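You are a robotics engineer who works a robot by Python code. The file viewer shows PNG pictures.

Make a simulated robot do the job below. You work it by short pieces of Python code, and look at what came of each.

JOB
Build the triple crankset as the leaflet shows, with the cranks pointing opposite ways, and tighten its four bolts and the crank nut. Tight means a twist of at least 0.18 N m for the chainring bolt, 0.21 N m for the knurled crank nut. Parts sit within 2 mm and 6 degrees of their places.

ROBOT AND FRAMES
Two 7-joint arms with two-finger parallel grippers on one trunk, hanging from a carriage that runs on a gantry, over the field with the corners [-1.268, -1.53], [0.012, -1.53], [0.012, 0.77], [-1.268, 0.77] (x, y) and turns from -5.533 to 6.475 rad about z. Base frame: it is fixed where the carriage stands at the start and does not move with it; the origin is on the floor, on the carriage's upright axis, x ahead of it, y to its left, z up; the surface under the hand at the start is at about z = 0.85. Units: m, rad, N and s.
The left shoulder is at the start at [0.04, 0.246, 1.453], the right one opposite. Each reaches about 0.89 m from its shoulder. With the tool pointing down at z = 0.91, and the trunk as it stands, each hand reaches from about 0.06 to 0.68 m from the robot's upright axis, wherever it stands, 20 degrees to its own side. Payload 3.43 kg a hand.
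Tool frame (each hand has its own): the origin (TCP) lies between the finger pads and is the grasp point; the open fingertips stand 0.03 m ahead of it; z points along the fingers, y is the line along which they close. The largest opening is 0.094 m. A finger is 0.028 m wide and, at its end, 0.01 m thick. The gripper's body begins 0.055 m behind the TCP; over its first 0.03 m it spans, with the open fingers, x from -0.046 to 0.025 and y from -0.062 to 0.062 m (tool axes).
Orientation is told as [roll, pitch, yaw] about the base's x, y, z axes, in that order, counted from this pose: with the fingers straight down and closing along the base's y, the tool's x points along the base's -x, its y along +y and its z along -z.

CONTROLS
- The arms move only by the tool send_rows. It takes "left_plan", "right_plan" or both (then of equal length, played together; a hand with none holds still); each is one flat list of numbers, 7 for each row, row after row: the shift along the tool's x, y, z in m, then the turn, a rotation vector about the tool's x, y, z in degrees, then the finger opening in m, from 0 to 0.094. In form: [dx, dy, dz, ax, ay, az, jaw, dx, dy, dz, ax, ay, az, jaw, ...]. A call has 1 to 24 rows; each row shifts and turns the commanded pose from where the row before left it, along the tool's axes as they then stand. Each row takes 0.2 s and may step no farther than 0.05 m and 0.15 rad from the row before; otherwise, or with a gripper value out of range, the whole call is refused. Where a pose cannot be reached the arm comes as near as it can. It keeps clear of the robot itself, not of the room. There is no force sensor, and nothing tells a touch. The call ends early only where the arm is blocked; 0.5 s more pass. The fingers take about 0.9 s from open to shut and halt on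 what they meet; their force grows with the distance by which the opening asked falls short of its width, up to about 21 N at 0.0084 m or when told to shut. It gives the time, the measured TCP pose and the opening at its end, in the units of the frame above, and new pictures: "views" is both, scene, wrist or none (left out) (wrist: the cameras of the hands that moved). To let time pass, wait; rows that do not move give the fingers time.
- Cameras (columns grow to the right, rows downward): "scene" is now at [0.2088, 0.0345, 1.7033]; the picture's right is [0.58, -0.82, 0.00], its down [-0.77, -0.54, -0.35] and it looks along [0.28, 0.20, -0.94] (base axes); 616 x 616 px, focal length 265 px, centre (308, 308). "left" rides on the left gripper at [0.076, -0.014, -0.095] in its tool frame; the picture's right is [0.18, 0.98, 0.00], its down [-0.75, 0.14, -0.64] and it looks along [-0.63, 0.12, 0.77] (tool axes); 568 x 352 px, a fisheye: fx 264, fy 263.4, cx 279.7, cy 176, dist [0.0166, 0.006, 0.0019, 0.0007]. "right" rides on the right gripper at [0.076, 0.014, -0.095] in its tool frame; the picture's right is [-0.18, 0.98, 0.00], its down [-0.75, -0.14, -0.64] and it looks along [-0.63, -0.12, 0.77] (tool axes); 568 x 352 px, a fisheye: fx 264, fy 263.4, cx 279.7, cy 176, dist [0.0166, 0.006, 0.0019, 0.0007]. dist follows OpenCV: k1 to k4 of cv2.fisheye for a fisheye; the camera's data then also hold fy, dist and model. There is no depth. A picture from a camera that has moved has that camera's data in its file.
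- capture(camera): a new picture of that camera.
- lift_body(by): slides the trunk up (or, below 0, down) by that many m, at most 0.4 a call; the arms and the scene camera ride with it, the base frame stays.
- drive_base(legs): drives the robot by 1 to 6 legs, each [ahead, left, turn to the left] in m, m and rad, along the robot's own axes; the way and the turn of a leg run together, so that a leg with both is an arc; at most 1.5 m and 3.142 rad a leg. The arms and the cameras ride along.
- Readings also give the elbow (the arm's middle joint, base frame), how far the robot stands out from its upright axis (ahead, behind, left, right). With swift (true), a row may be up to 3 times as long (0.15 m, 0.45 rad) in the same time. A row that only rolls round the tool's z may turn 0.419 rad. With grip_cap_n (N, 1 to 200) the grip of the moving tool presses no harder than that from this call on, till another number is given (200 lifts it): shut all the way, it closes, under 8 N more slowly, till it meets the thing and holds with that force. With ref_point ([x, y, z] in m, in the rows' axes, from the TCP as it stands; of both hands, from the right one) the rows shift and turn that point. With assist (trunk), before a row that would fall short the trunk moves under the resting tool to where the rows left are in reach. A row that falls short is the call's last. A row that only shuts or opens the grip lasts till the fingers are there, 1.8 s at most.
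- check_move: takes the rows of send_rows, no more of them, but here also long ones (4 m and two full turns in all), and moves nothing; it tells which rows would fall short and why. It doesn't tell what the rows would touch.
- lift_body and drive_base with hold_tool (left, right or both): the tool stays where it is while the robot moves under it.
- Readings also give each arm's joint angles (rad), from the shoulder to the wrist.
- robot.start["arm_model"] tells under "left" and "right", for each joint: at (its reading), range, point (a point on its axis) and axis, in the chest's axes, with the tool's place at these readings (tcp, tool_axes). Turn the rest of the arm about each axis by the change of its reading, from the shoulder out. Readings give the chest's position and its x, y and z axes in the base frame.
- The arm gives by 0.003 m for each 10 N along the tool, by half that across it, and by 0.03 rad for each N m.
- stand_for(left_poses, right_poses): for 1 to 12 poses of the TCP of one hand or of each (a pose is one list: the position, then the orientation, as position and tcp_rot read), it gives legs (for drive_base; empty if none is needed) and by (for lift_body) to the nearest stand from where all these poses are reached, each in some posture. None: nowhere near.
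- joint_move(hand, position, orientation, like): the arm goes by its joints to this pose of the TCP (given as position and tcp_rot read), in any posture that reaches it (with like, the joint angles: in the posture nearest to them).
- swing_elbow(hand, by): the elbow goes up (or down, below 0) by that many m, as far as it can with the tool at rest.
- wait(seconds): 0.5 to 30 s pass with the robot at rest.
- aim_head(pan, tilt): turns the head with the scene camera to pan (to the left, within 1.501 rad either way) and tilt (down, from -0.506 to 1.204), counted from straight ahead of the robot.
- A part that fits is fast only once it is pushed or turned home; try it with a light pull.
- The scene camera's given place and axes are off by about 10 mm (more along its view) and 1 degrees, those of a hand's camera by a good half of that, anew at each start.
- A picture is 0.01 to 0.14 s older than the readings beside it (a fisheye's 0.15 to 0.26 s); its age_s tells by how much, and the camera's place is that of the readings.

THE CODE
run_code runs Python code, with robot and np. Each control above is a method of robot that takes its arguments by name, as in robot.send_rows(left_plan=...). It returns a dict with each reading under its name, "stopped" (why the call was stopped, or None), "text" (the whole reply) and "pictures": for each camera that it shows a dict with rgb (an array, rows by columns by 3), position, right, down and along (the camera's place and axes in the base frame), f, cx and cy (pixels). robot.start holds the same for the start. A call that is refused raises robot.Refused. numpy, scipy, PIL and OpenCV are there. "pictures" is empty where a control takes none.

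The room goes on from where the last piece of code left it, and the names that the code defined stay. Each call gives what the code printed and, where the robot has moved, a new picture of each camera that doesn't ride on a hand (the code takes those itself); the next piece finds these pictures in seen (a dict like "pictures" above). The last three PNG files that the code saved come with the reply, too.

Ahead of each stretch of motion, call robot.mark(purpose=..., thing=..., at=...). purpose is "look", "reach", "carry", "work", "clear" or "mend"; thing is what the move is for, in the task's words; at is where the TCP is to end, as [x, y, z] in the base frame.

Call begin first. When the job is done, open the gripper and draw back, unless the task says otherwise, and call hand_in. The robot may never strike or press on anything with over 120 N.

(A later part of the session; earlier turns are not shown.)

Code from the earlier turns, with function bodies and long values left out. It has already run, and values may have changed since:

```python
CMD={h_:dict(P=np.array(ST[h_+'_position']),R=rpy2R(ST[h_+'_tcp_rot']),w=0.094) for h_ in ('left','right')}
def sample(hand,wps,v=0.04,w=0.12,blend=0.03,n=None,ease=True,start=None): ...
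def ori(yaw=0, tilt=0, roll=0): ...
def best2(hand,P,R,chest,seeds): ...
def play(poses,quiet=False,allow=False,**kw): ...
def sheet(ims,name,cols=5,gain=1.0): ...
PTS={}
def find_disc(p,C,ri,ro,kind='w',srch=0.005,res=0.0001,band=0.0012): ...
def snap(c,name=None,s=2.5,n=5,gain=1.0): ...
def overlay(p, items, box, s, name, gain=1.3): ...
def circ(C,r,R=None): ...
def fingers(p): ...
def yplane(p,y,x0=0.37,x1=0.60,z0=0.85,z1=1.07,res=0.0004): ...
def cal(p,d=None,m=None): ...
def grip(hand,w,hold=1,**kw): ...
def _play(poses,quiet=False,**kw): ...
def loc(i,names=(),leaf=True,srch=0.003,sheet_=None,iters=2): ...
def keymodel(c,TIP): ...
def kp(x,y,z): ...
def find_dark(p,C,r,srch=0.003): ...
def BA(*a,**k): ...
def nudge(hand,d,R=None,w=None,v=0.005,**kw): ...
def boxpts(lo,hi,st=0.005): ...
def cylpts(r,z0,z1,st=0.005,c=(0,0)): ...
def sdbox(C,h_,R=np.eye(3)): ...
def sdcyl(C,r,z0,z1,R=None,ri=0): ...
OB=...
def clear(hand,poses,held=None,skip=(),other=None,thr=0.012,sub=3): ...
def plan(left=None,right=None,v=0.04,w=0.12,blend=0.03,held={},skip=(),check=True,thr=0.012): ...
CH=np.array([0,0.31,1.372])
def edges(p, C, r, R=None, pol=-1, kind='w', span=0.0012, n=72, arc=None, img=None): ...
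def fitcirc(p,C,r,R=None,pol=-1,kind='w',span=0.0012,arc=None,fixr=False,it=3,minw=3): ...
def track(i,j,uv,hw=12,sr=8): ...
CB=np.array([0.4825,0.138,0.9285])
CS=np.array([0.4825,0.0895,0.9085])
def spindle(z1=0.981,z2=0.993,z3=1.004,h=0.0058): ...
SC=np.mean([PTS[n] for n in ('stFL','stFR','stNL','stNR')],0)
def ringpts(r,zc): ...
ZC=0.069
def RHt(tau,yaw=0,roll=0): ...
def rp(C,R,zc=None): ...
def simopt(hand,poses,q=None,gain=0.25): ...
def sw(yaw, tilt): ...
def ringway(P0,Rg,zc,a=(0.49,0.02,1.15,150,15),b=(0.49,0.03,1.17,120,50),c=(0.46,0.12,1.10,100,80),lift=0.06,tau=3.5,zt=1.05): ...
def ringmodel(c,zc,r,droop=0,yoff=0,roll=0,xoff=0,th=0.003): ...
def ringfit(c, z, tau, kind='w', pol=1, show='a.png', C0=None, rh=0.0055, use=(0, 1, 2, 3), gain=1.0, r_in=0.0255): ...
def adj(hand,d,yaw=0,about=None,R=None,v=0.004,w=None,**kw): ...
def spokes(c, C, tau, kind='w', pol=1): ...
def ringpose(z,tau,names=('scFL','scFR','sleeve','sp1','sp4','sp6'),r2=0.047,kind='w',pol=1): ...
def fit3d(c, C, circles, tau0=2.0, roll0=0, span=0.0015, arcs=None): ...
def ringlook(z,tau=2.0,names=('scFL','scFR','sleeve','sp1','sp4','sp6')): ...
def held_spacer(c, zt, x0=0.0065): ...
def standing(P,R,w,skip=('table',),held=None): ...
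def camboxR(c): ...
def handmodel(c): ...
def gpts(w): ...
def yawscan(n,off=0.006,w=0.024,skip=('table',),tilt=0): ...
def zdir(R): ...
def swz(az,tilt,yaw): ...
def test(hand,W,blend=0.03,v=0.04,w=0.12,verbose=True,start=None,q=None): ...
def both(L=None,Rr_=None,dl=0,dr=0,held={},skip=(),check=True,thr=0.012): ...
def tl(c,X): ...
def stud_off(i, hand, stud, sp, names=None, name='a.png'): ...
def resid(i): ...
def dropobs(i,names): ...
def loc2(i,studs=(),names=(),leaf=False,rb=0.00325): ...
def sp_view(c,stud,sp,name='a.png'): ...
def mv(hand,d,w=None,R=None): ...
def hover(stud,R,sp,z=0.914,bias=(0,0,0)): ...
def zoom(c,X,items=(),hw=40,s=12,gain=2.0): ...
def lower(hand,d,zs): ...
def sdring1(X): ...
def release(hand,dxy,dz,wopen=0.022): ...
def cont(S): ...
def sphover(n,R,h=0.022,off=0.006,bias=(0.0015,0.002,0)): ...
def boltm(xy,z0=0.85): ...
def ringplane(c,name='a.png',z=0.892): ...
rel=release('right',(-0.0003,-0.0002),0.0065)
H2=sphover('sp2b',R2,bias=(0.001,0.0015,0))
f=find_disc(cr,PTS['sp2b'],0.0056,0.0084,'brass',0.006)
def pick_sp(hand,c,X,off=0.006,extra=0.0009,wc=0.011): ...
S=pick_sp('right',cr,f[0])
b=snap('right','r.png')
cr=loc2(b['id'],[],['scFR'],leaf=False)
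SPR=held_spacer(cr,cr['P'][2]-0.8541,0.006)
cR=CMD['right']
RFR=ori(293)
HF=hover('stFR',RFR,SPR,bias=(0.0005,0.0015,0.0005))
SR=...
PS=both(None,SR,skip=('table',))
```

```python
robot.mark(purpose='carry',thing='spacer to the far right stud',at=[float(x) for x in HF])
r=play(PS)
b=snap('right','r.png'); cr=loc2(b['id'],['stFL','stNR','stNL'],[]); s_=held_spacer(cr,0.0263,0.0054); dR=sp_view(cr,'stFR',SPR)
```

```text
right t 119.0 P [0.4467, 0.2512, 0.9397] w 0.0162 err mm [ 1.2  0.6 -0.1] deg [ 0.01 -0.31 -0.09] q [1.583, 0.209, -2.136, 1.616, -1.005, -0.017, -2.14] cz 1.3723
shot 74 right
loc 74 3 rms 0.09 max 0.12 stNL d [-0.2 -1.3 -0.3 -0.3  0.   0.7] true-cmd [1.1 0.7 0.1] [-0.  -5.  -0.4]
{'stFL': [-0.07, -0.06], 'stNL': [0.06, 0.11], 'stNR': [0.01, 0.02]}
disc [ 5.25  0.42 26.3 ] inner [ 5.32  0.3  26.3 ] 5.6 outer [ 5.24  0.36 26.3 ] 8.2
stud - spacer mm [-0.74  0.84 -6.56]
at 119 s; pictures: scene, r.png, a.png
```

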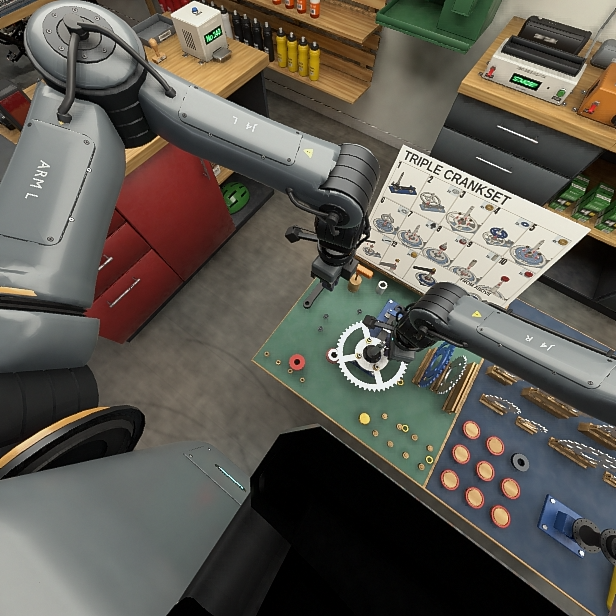

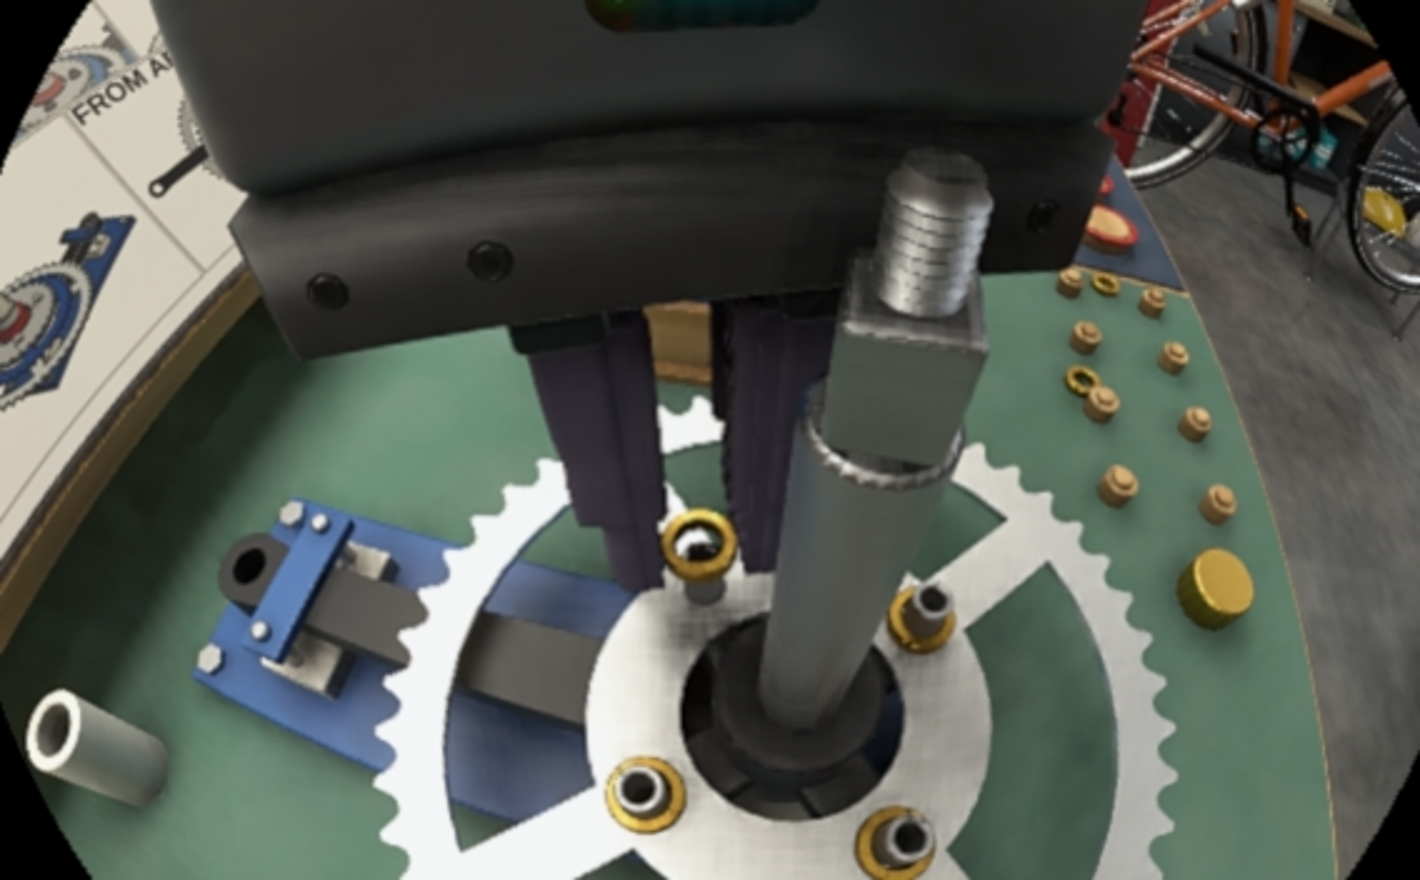

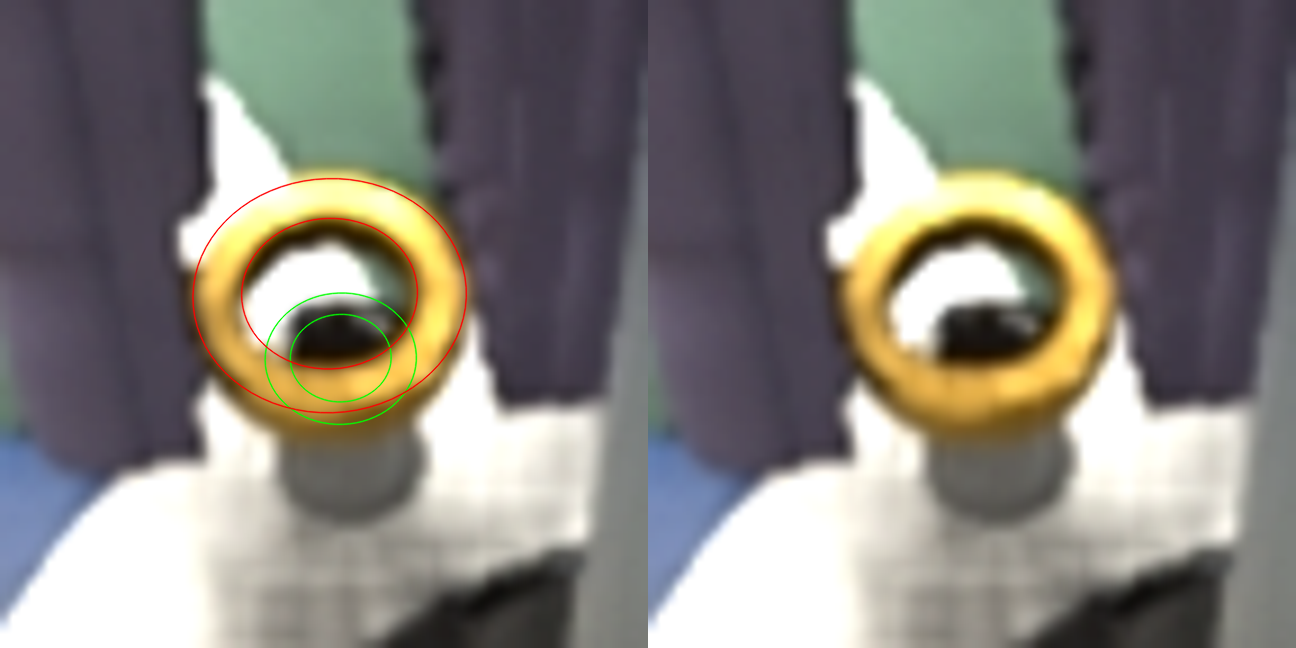

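```python
gap=-dR[2]-0.004
Rp=lower('right',dR*0.9,[-0.0005,-(gap-0.0008),-(gap+0.001),-(gap+0.004),-(gap+0.008)])
robot.mark(purpose='carry',thing='spacer onto the far right stud',at=[float(x) for x in Rp[-1][0]])
r=play({'right':Rp})
b=snap('right'); cr=loc2(b['id'],['stFL','stNR','stNL'],[]); dR=sp_view(cr,'stFR',SPR)
print(ZC, CB, CS)
ims=[]
for i in (53,57,60,61):
    ims.append(np.array(yplane(cal(i),0.1405,0.39,0.58,0.84,1.02,0.0004)))
sheet(ims,'b.png',2)
```

```text
right t 120.4 P [0.4461, 0.2531, 0.9295] w 0.0162 err mm [1.3 1.7 0.2] deg [ 0.01 -0.31 -0.09] q [1.562, 0.201, -2.147, 1.595, -0.993, -0.028, -2.147] cz 1.3723
shot 75 right
loc 75 3 rms 0.15 max 0.24 stNR d [-0.3 -1.5  1.2 -0.2  0.4  0.6] true-cmd [1.1 0.8 2. ] [-0.6 -4.5 -0.3]
{'stFL': [-0.03, 0.02], 'stNL': [-0.01, -0.09], 'stNR': [0.01, 0.24]}
stud - spacer mm [-0.1  -0.    2.14]
0.069 [0.4825 0.138  0.9285] [0.4825 0.0895 0.9085]
at 120 s; pictures: scene, a.png, b.png
```

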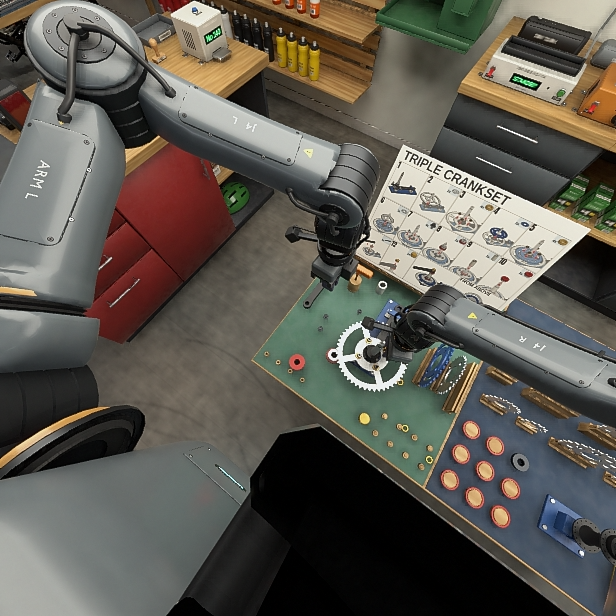

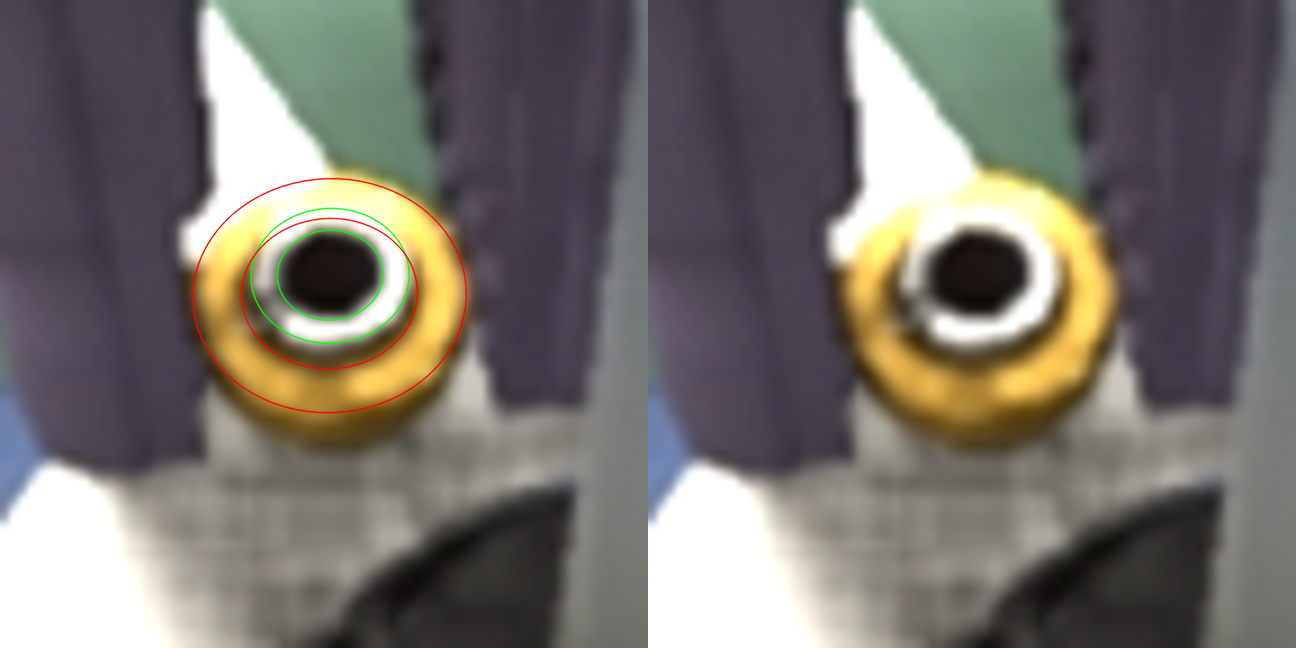

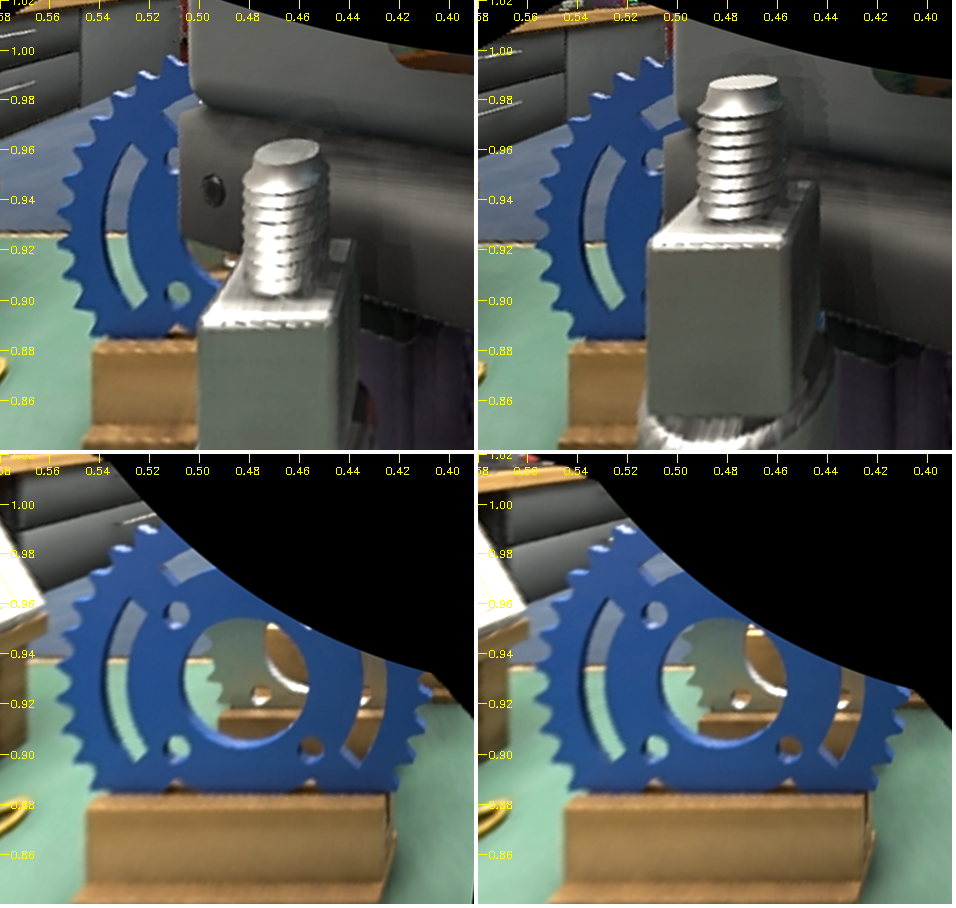

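```python
Ry_=np.array([[1.,0,0],[0,0,1],[0,-1,0]])  # circle in the x-z plane
def blue(c): 
    q=dict(c); im=c['rgb'].astype(np.float32); g=np.clip((im[...,2]-im[...,0])*2+60,0,255); q['rgb']=np.repeat(g[...,None],3,2).astype(np.uint8); return q
for i in (60,61):
    c=cal(i)
    for yf in (0.1395,0.1405):
        out=[]
        for sx,sz in ((1,1),(1,-1),(-1,-1)):
            f=fitcirc(blue(c),[0.4825+sx*0.0269,yf,0.929+sz*0.0269],0.0052,Ry_,1,'w',0.0015); out.append(f[0])
        out=np.array(out); print(i,yf,'centre',np.round((out[0]+out[2])/2,4),'sides',np.round((out[0]-out[1])*1000,2),np.round((out[1]-out[2])*1000,2))
RG=ori(180); ZC=0.071; PG=np.array([0.4825,0.139,0.929+ZC]); 
qg=best2('right',PG,RG,CH,[[1.76,0.76,-2.11,1.77,-1.14,0.05,-0.6]])[0]; print(qg)
stg=dict(P=PG,R=RG,w=0.0)
Rend=RHt(6); Pend=rp([SC[0],SC[1],1.04],Rend)
for a_,b_,c_ in (((0.485,0.10,1.10,155,15),(0.48,0.10,1.12,130,48),(0.42,0.18,1.08,108,76)),((0.485,0.07,1.10,155,15),(0.48,0.07,1.12,130,48),(0.43,0.15,1.08,110,76)),((0.485,0.02,1.16,155,15),(0.50,0.04,1.172,130,50),(0.46,0.14,1.10,110,80))):
    W=[(PG+[0,0,0.05],RG),(a_[:3],sw(*a_[3:])),(b_[:3],sw(*b_[3:])),(c_[:3],sw(*c_[3:])),(Pend,Rend)]
    test('right',W,0.035,start=stg,q=qg[1]); print()
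```

```text
60 0.1395 centre [0.4833 0.1395 0.9289] sides [ 0.25  0.   53.4 ] [53.93  0.   -0.13]
60 0.1405 centre [0.4826 0.1405 0.9296] sides [ 0.28  0.   53.  ] [53.59  0.   -0.14]
61 0.1395 centre [0.4831 0.1395 0.929 ] sides [ 0.1   0.   53.28] [54.33  0.   -0.15]
61 0.1405 centre [0.4824 0.1405 0.9296] sides [ 0.21  0.   52.85] [53.96  0.   -0.14]
(np.float64(0.3685992326866039), array([ 1.7616,  0.4756, -2.197 ,  1.7213, -1.016 ,  0.0911, -0.3532]))
q 21 end [ 0.48  0.2  -1.95  1.96  2.02 -0.44 -1.75] minmarg -0.56 at 20 maxstep 0.47 J7 [-1.75  0.07]
o 21 end [-0.31  0.17 -1.12  2.08  1.11 -0.02 -1.85] minmarg 0.13 at 14 maxstep 0.46 J7 [-1.85  0.02]
o.1 21 end [-0.08  0.25 -1.36  2.05  1.39 -0.12 -1.79] minmarg 0.06 at 19 maxstep 0.40 J7 [-1.79  0.03]

q 22 end [ 0.48  0.2  -1.96  1.95  2.03 -0.44 -1.75] minmarg -0.56 at 21 maxstep 0.40 J7 [-1.75 -0.  ]
o 22 end [-0.31  0.17 -1.12  2.08  1.11 -0.02 -1.85] minmarg 0.15 at 15 maxstep 0.38 J7 [-1.85 -0.05]
o.1 22 end [-0.11  0.24 -1.32  2.05  1.35 -0.11 -1.79] minmarg 0.09 at 20 maxstep 0.34 J7 [-1.79 -0.04]

q 23 end [ 0.51  0.19 -1.98  1.95  2.06 -0.46 -1.75] minmarg -0.59 at 22 maxstep 0.41 J7 [-1.75  0.01]
o 23 end [-0.29  0.18 -1.14  2.07  1.14 -0.03 -1.84] minmarg 0.17 at 15 maxstep 0.36 J7 [-1.84 -0.03]
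o.1 23 end [-0.08  0.25 -1.36  2.05  1.39 -0.13 -1.79] minmarg 0.05 at 21 maxstep 0.33 J7 [-1.79 -0.02]
at 120 s; pictures: none, as the robot has not moved
```

```python
rel=release('right',(0,0),0.0052); cR=CMD['right']
PG=np.array([0.4832,0.138,0.929+ZC]); HG=PG+[-0.0005,-0.001,0.043]
SR=rel+sample('right',[(rel[-1][0]+[0,0,0.05],cR['R']),(rel[-1][0]+[0.008,-0.01,0.135],ori(275)),(HG+[-0.003,0.012,0.03],ori(195),0.018),(HG,RG)],0.04,0.14,0.04,start=cont(rel))
PS=both(None,SR,skip=('table',))
robot.mark(purpose='clear',thing='spacer on the far right stud',at=[float(x) for x in rel[-1][0]])
r=play({'right':SR[:4]},quiet=True)
robot.mark(purpose='reach',thing='blue chainring',at=[float(x) for x in HG])
r=play({'right':SR[4:]})
b=snap('right','r.png'); a=snap('left','l.png')
```

```text
right 21 rows; near: {'spindle': (0.0064, 'housing', 4), 'hub': (0.0097, 'tip', 1), 'stFR': (-0.0012, 'tip', 1), 'spider135': (0.0041, 'tip', 3), 'thread': (0.0046, 'cam', 3), 'ring1': (0.0021, 'tip', 3), 'ringB': (0.0099, 'tip', 21)}
every row is in reach
right t 126.0 P [0.4833, 0.1389, 1.0442] w 0.018 err mm [0.6 1.9 1.2] deg [ 0.17 -0.23  0.21] q [1.735, 0.56, -2.0, 1.754, -1.208, 0.073, -0.391] cz 1.3725
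shot 76 right
shot 77 left
at 126 s; pictures: scene, r.png, l.png
```

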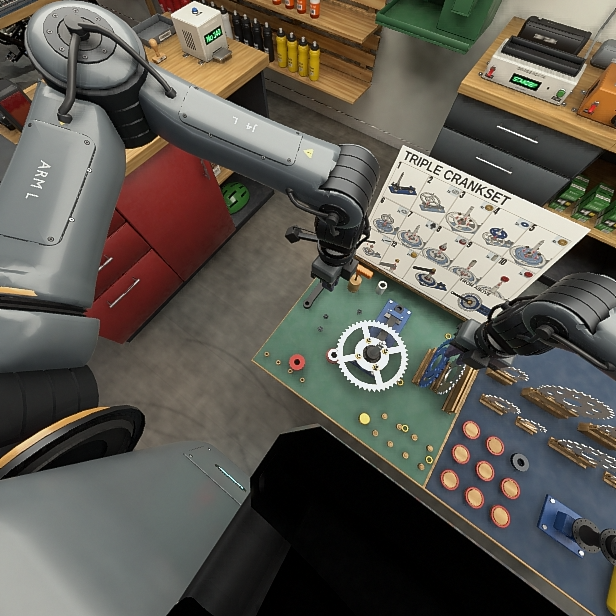

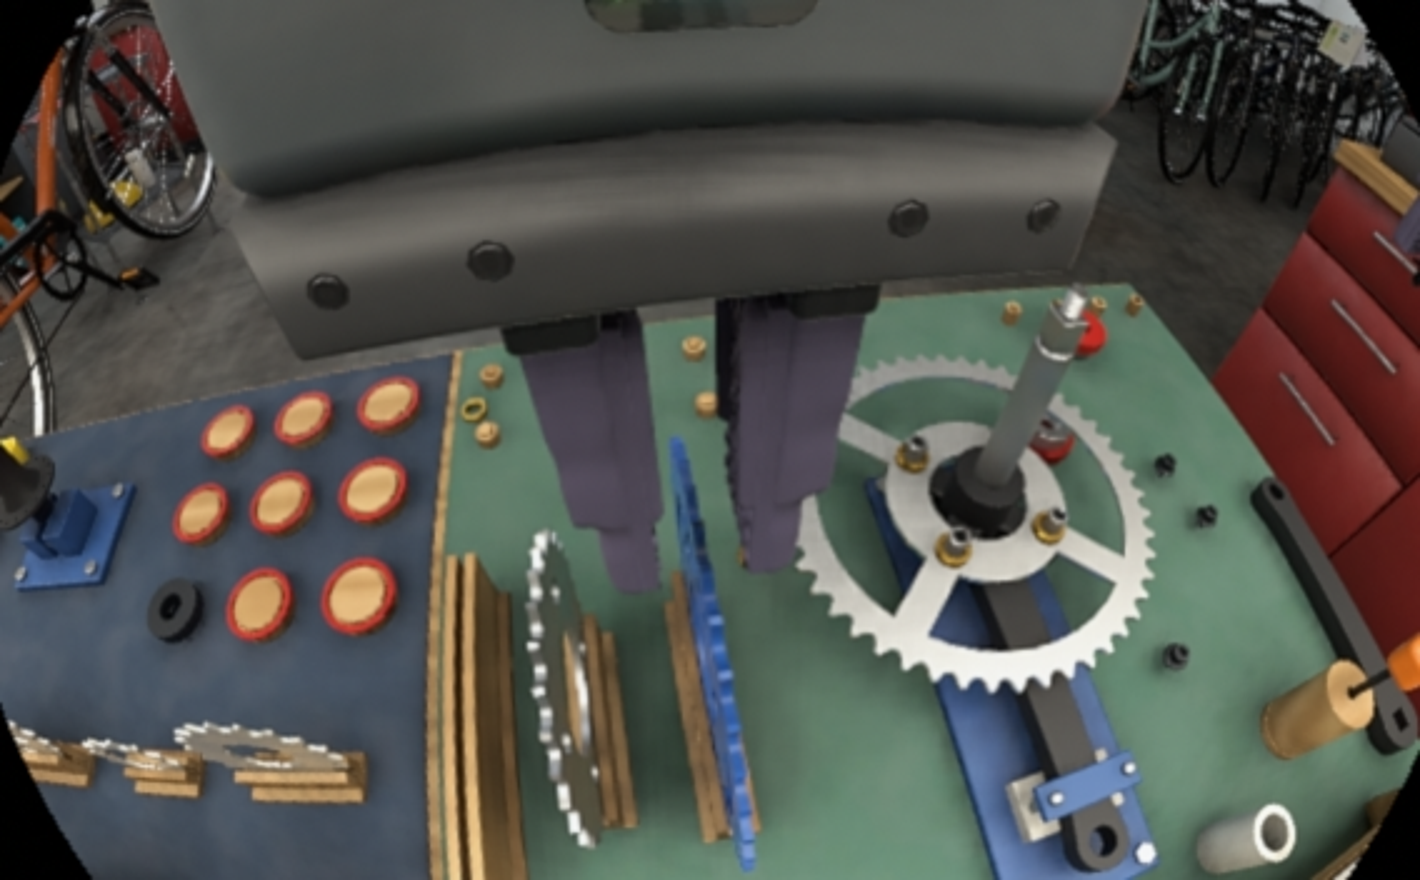

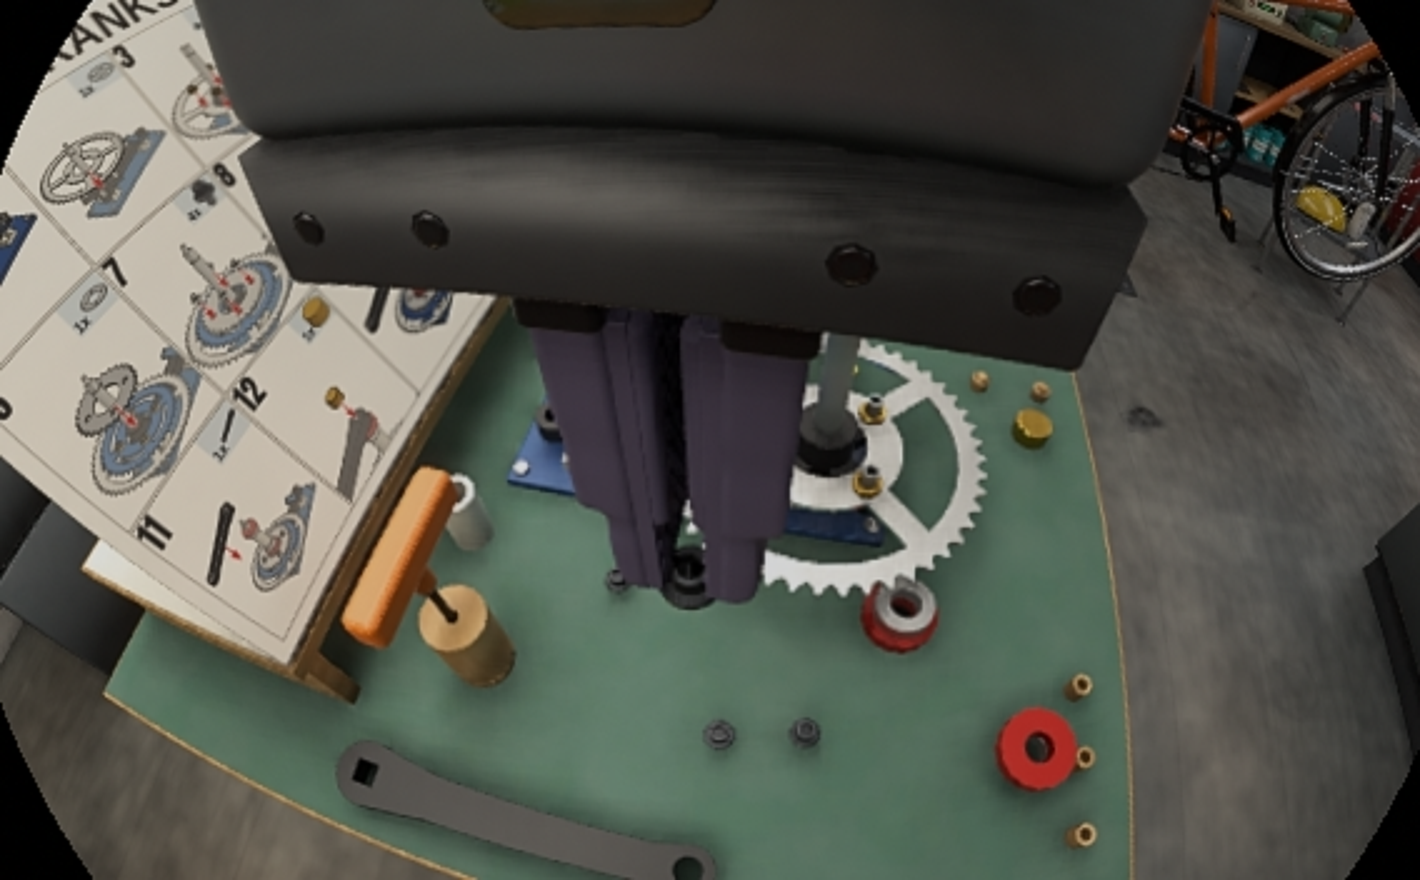

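```python
cr=loc2(76,['stFR','stFL'],['scFL','sleeve','sp6']); print(cr['P'])
it=[(circ([0.4832,0.138+dy,0.929],0.0755,Ry_),col) for dy,col in ((0.0015,(255,255,0)),(-0.0015,(255,0,0)))]+[(circ([0.4825,0.0905+dy,0.909],0.056,Ry_),col) for dy,col in ((0.0015,(255,255,0)),(-0.0015,(255,0,0)))]
overlay(cr,it+fingers(cr),(480,420,860,880),6,'a.png',1.2)
```

```text
loc 76 5 rms 0.13 max 0.22 sp6 d [-0.1 -0.6 -0.1 -0.6 -0.  -0.4] true-cmd [1.4 1.1 1.7] [ 2.1 -3.2  1.3]
{'stFL': [0.13, -0.04], 'stFR': [0.07, -0.01], 'scFL': [-0.03, 0.02], 'sleeve': [-0.08, -0.04], 'sp6': [-0.12, 0.19]}
[0.4841 0.1381 1.0447]
at 126 s; pictures: a.png
```

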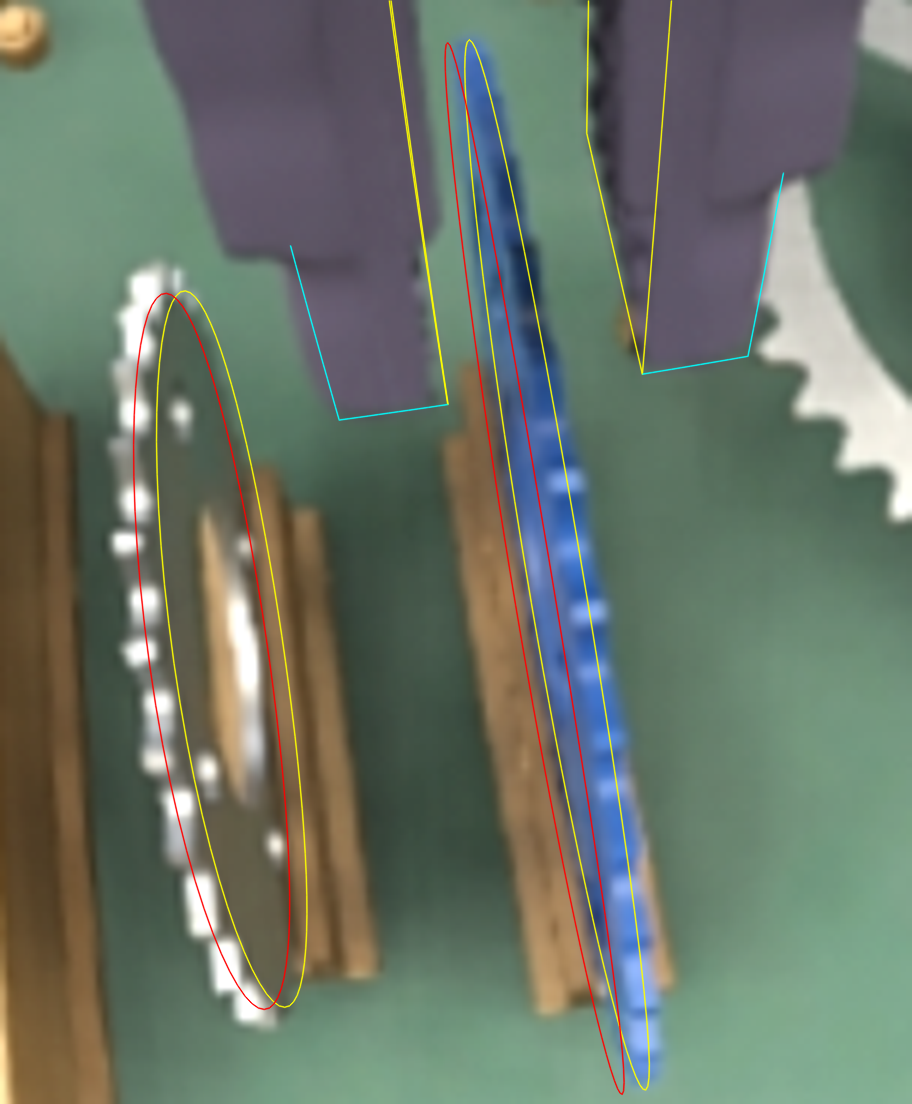

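```python
CB=np.array([0.4824,0.1397,0.9297]); CS=np.array([0.4825,0.0885,0.9095])
d=CB+[0,0,ZC]-cr['P']+[0,0,-0.0007]; k=CMD['right']; P=k['P']+d
S=sample('right',[(P,RG)],0.015)+[(P,RG,0.018),(P,RG,0.0)]
robot.mark(purpose='reach',thing='blue chainring: grip',at=[float(x) for x in P])
r=play({'right':S})
b=snap('right','r.png'); cr=loc2(b['id'],['stFR','stFL'],['scFL','sleeve','sp6']); print(cr['P'],tl(cr,CB))
```

```text
right t 127.8 P [0.481, 0.1398, 1.0011] w 0.007 err mm [-0.   1.2  2.8] deg [ 0.17 -0.23  0.21] q [1.67, 0.529, -2.051, 1.709, -1.131, 0.026, -0.405] cz 1.3693
shot 78 right
loc 78 5 rms 0.10 max 0.17 stFL d [ 0.1 -0.5 -1.  -1.  -0.2 -0.3] true-cmd [1.3 1.7 2.1] [ 0.7 -3.8  2. ]
{'stFL': [0.16, -0.07], 'stFR': [-0.06, 0.02], 'scFL': [0.01, -0.01], 'sleeve': [0.03, -0.02], 'sp6': [-0.11, -0.05]}
[0.4824 0.1403 1.0004] [-0.0002  0.0006  0.0707]
at 128 s; pictures: scene, r.png
```

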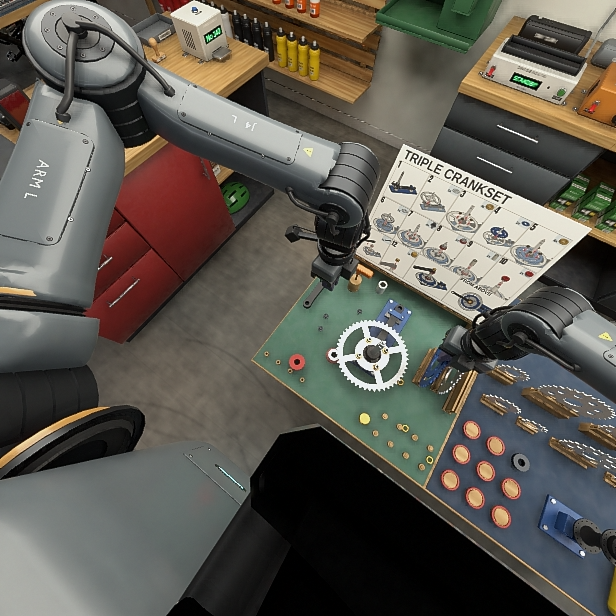

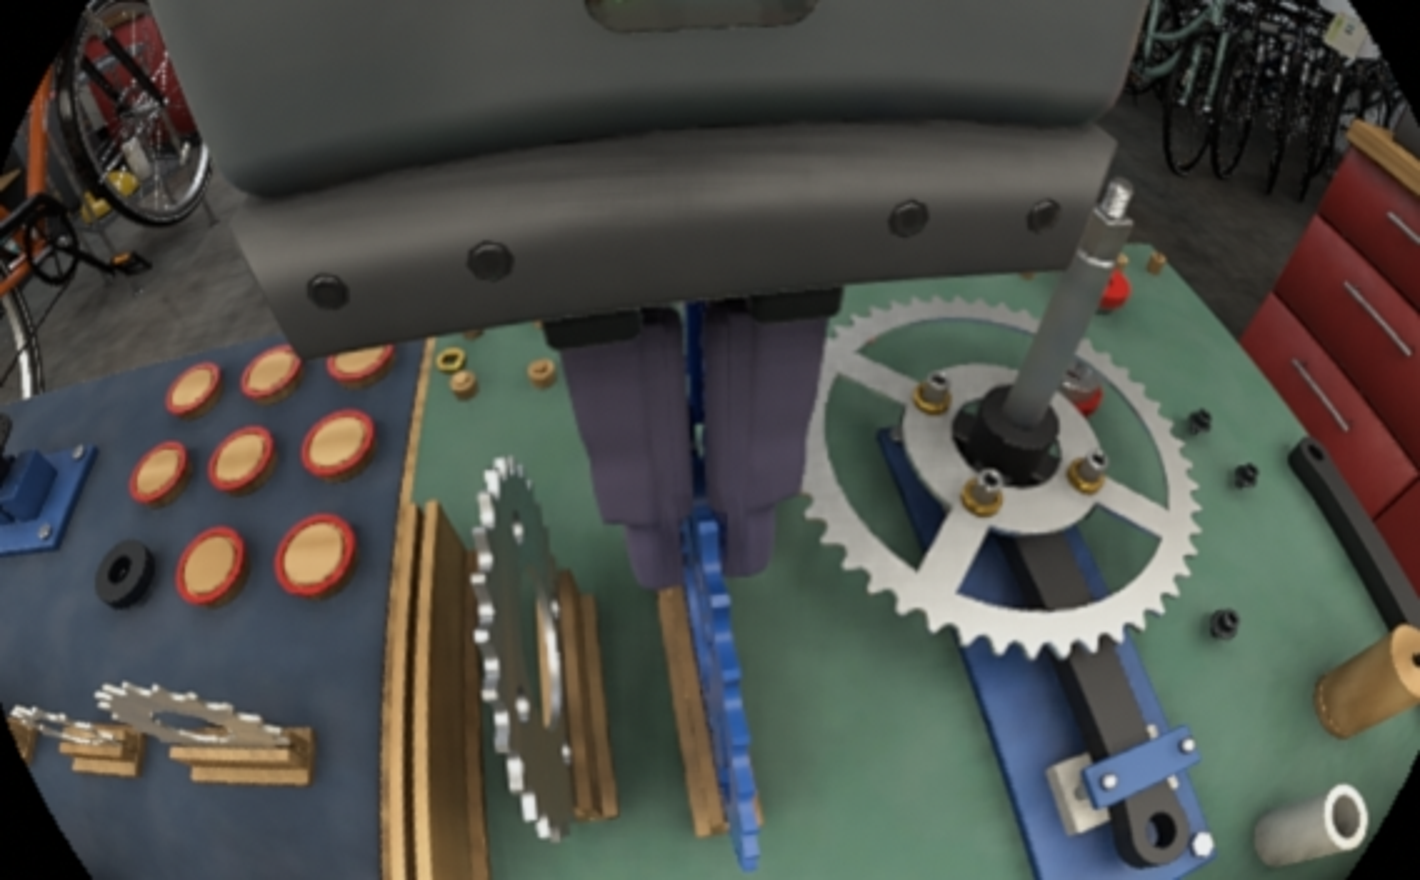

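```python
def tpts(c,X): return c['P']+np.array(X,float)/1000@c['R'].T
c=cr; w2=c['w']*500
it=[(tpts(c,[[14,s*w2,z]]),col) for s in (1,-1) for z,col in ((0,(255,0,0)),(15,(255,255,0)),(30,(0,255,255)))]
im1=overlay(c,it,(620,420,800,620),9,None,1.8)
c=cal(76); w2=c['w']*500
it=[(tpts(c,[[x,s*w2,z]]),col) for s in (1,-1) for x in (14,-14) for z,col in ((0,(255,0,0)),(15,(255,255,0)),(30,(0,255,255)))]
im2=overlay(c,it,(620,380,800,620),9,None,2.2)
sheet([im1,im2],'a.png',2)
c=cal(52); w2=c['w']*500
it=[(tpts(c,[[x,s*w2,z]]),col) for s in (1,-1) for x in (14,-14) for z,col in ((0,(255,0,0)),(15,(255,255,0)),(30,(0,255,255)))]
im1=overlay(c,it,(700,280,900,600),8,None,2.2)
im2=overlay(c,[],(1080,440,1340,660),8,None,2.2)
sheet([im1,im2],'b.png',2)
```

```text
at 128 s; pictures: a.png, b.png
```

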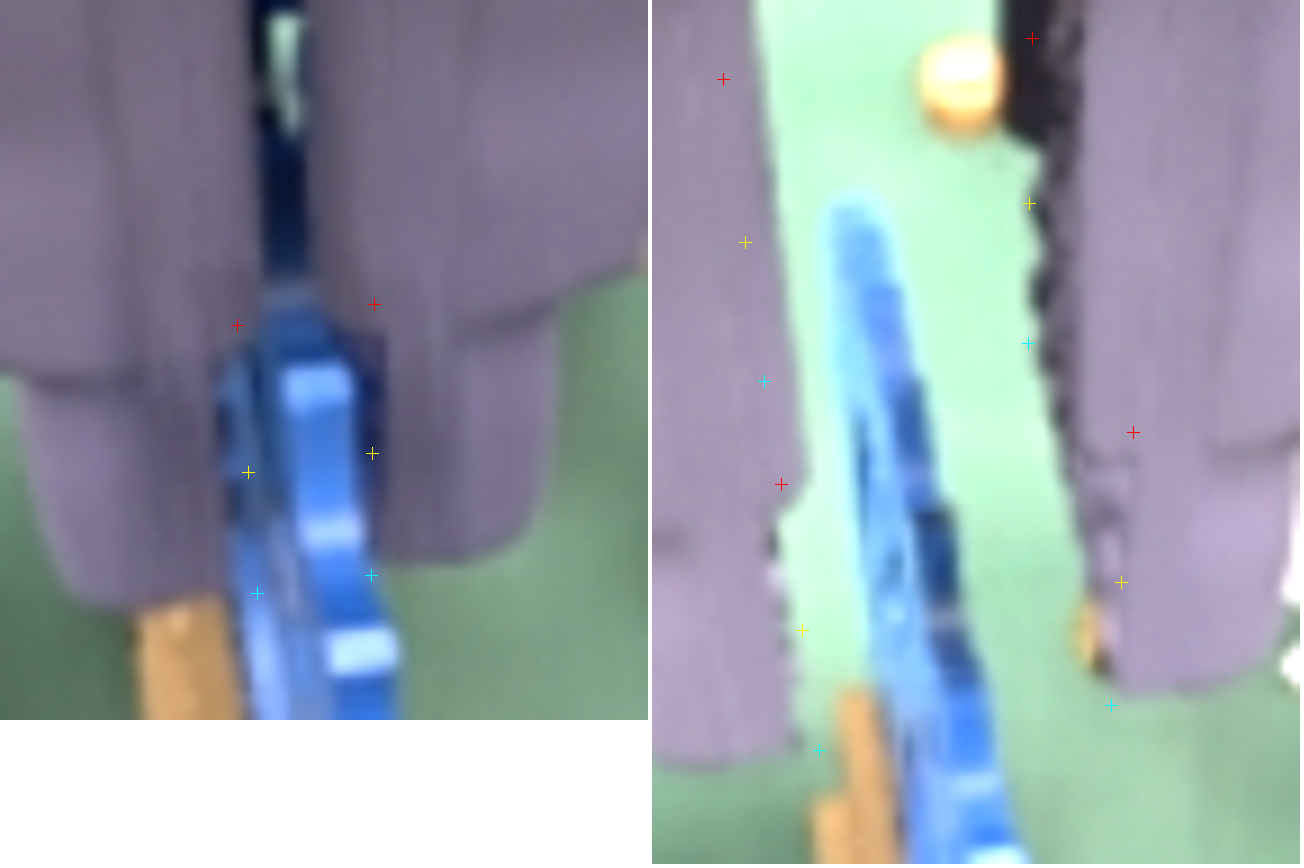

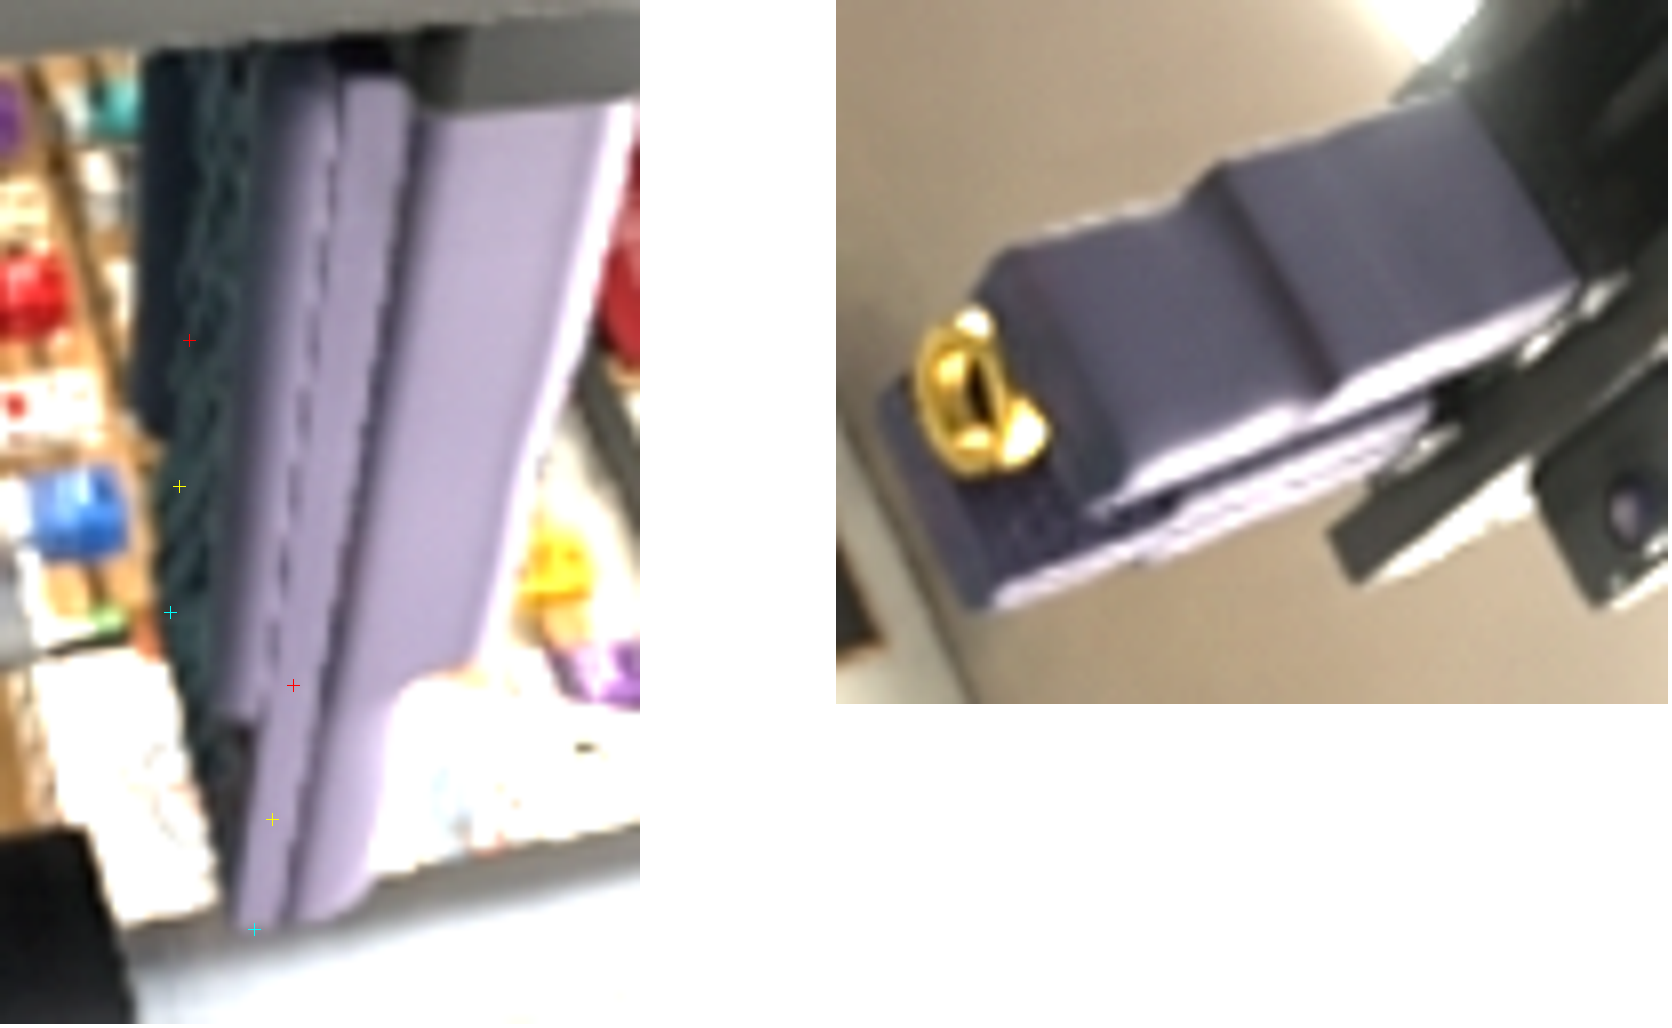

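```python
k=CMD['right']; P=k['P']+[0,-0.0004,-0.0062]
robot.mark(purpose='reach',thing='blue chainring: deeper grip',at=[float(x) for x in P])
r=play({'right':[(k['P'],RG,0.012),((k['P']+P)/2,RG,0.012),(P,RG,0.012),(P,RG,0.012),(P,RG,0.0)]})
b=snap('right','r.png'); cr=loc2(b['id'],['stFR','stFL'],['scFL','sleeve','sp6']); print(cr['P'],tl(cr,CB))
```

```text
right t 129.5 P [0.4815, 0.14, 0.9935] w 0.007 err mm [0.5 1.8 1.4] deg [ 0.17 -0.23  0.21] q [1.66, 0.525, -2.054, 1.7, -1.124, 0.019, -0.408] cz 1.3693
shot 79 right
loc 79 5 rms 0.11 max 0.15 sp6 d [ 0.4 -0.5 -0.1 -0.6 -0.1  0.1] true-cmd [1.1 2.3 2.3] [ 1.3 -3.1  2.2]
{'stFL': [-0.12, -0.07], 'stFR': [0.1, 0.02], 'scFL': [-0.06, -0.02], 'sleeve': [0.04, 0.01], 'sp6': [0.15, -0.01]}
[0.4822 0.1405 0.9945] [0.     0.0009 0.0648]
at 130 s; pictures: scene, r.png
```

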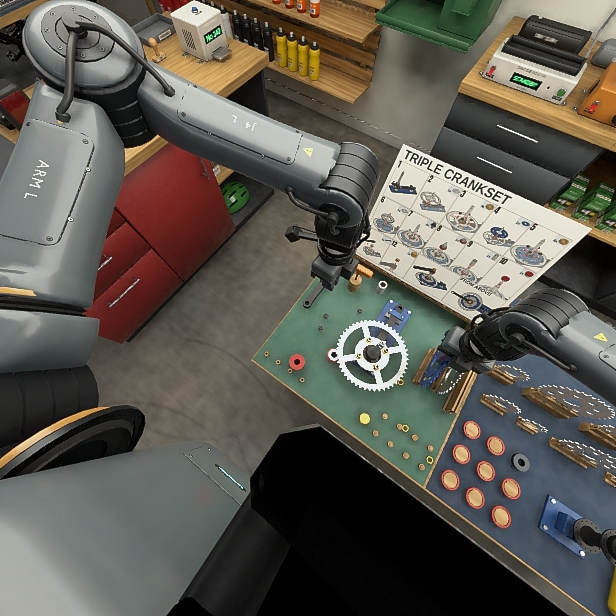

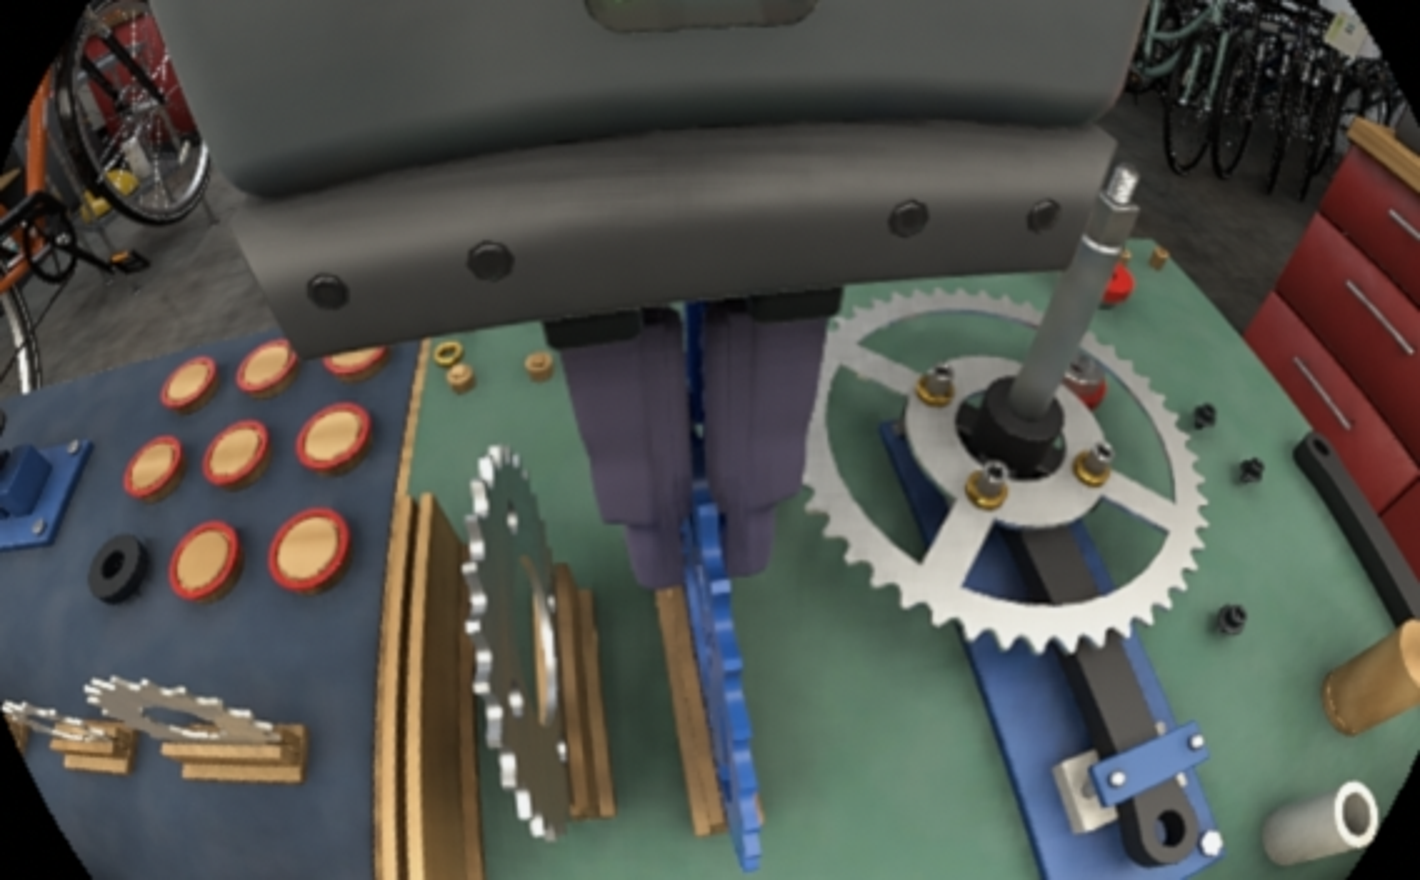

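```python
ZC=0.0648; OB.pop('ringB'); k=CMD['right']
Rend=RHt(5); Pend=rp([SC[0]-0.001,SC[1]-0.002,1.043],Rend)
W=[(k['P']+[0,0,0.055],RG),((0.485,0.08,1.11),sw(157,15)),((0.48,0.07,1.125),sw(130,48)),((0.43,0.15,1.085),sw(110,76)),(Pend,Rend)]
test('right',W,0.035,w=0.115)
SR=sample('right',W,0.035,0.12,0.035); print(np.round([p[0] for p in SR[:5]],4))
PS=both(None,SR,held={'right':ringpts(0.0755,ZC)},skip=('table',),thr=0.02)
```

```text
q 22 end [ 0.45  0.23 -1.9   1.96  1.96 -0.4  -1.72] minmarg -0.49 at 21 maxstep 0.40 J7 [-1.72 -0.01]
o 22 end [-0.3   0.18 -1.11  2.07  1.11 -0.01 -1.84] minmarg 0.14 at 15 maxstep 0.38 J7 [-1.84 -0.04]
o.1 22 end [-0.1   0.25 -1.32  2.04  1.34 -0.1  -1.78] minmarg 0.10 at 20 maxstep 0.33 J7 [-1.78 -0.03]
[[0.481  0.1382 1.0129]
 [0.4813 0.1344 1.0471]
 [0.4823 0.1201 1.0666]
 [0.4832 0.1057 1.0822]
 [0.4842 0.0913 1.0977]]
right 22 rows; near: {'rackB': (-0.0108, 'held', 1)}
every row is in reach
at 130 s; pictures: scene
```

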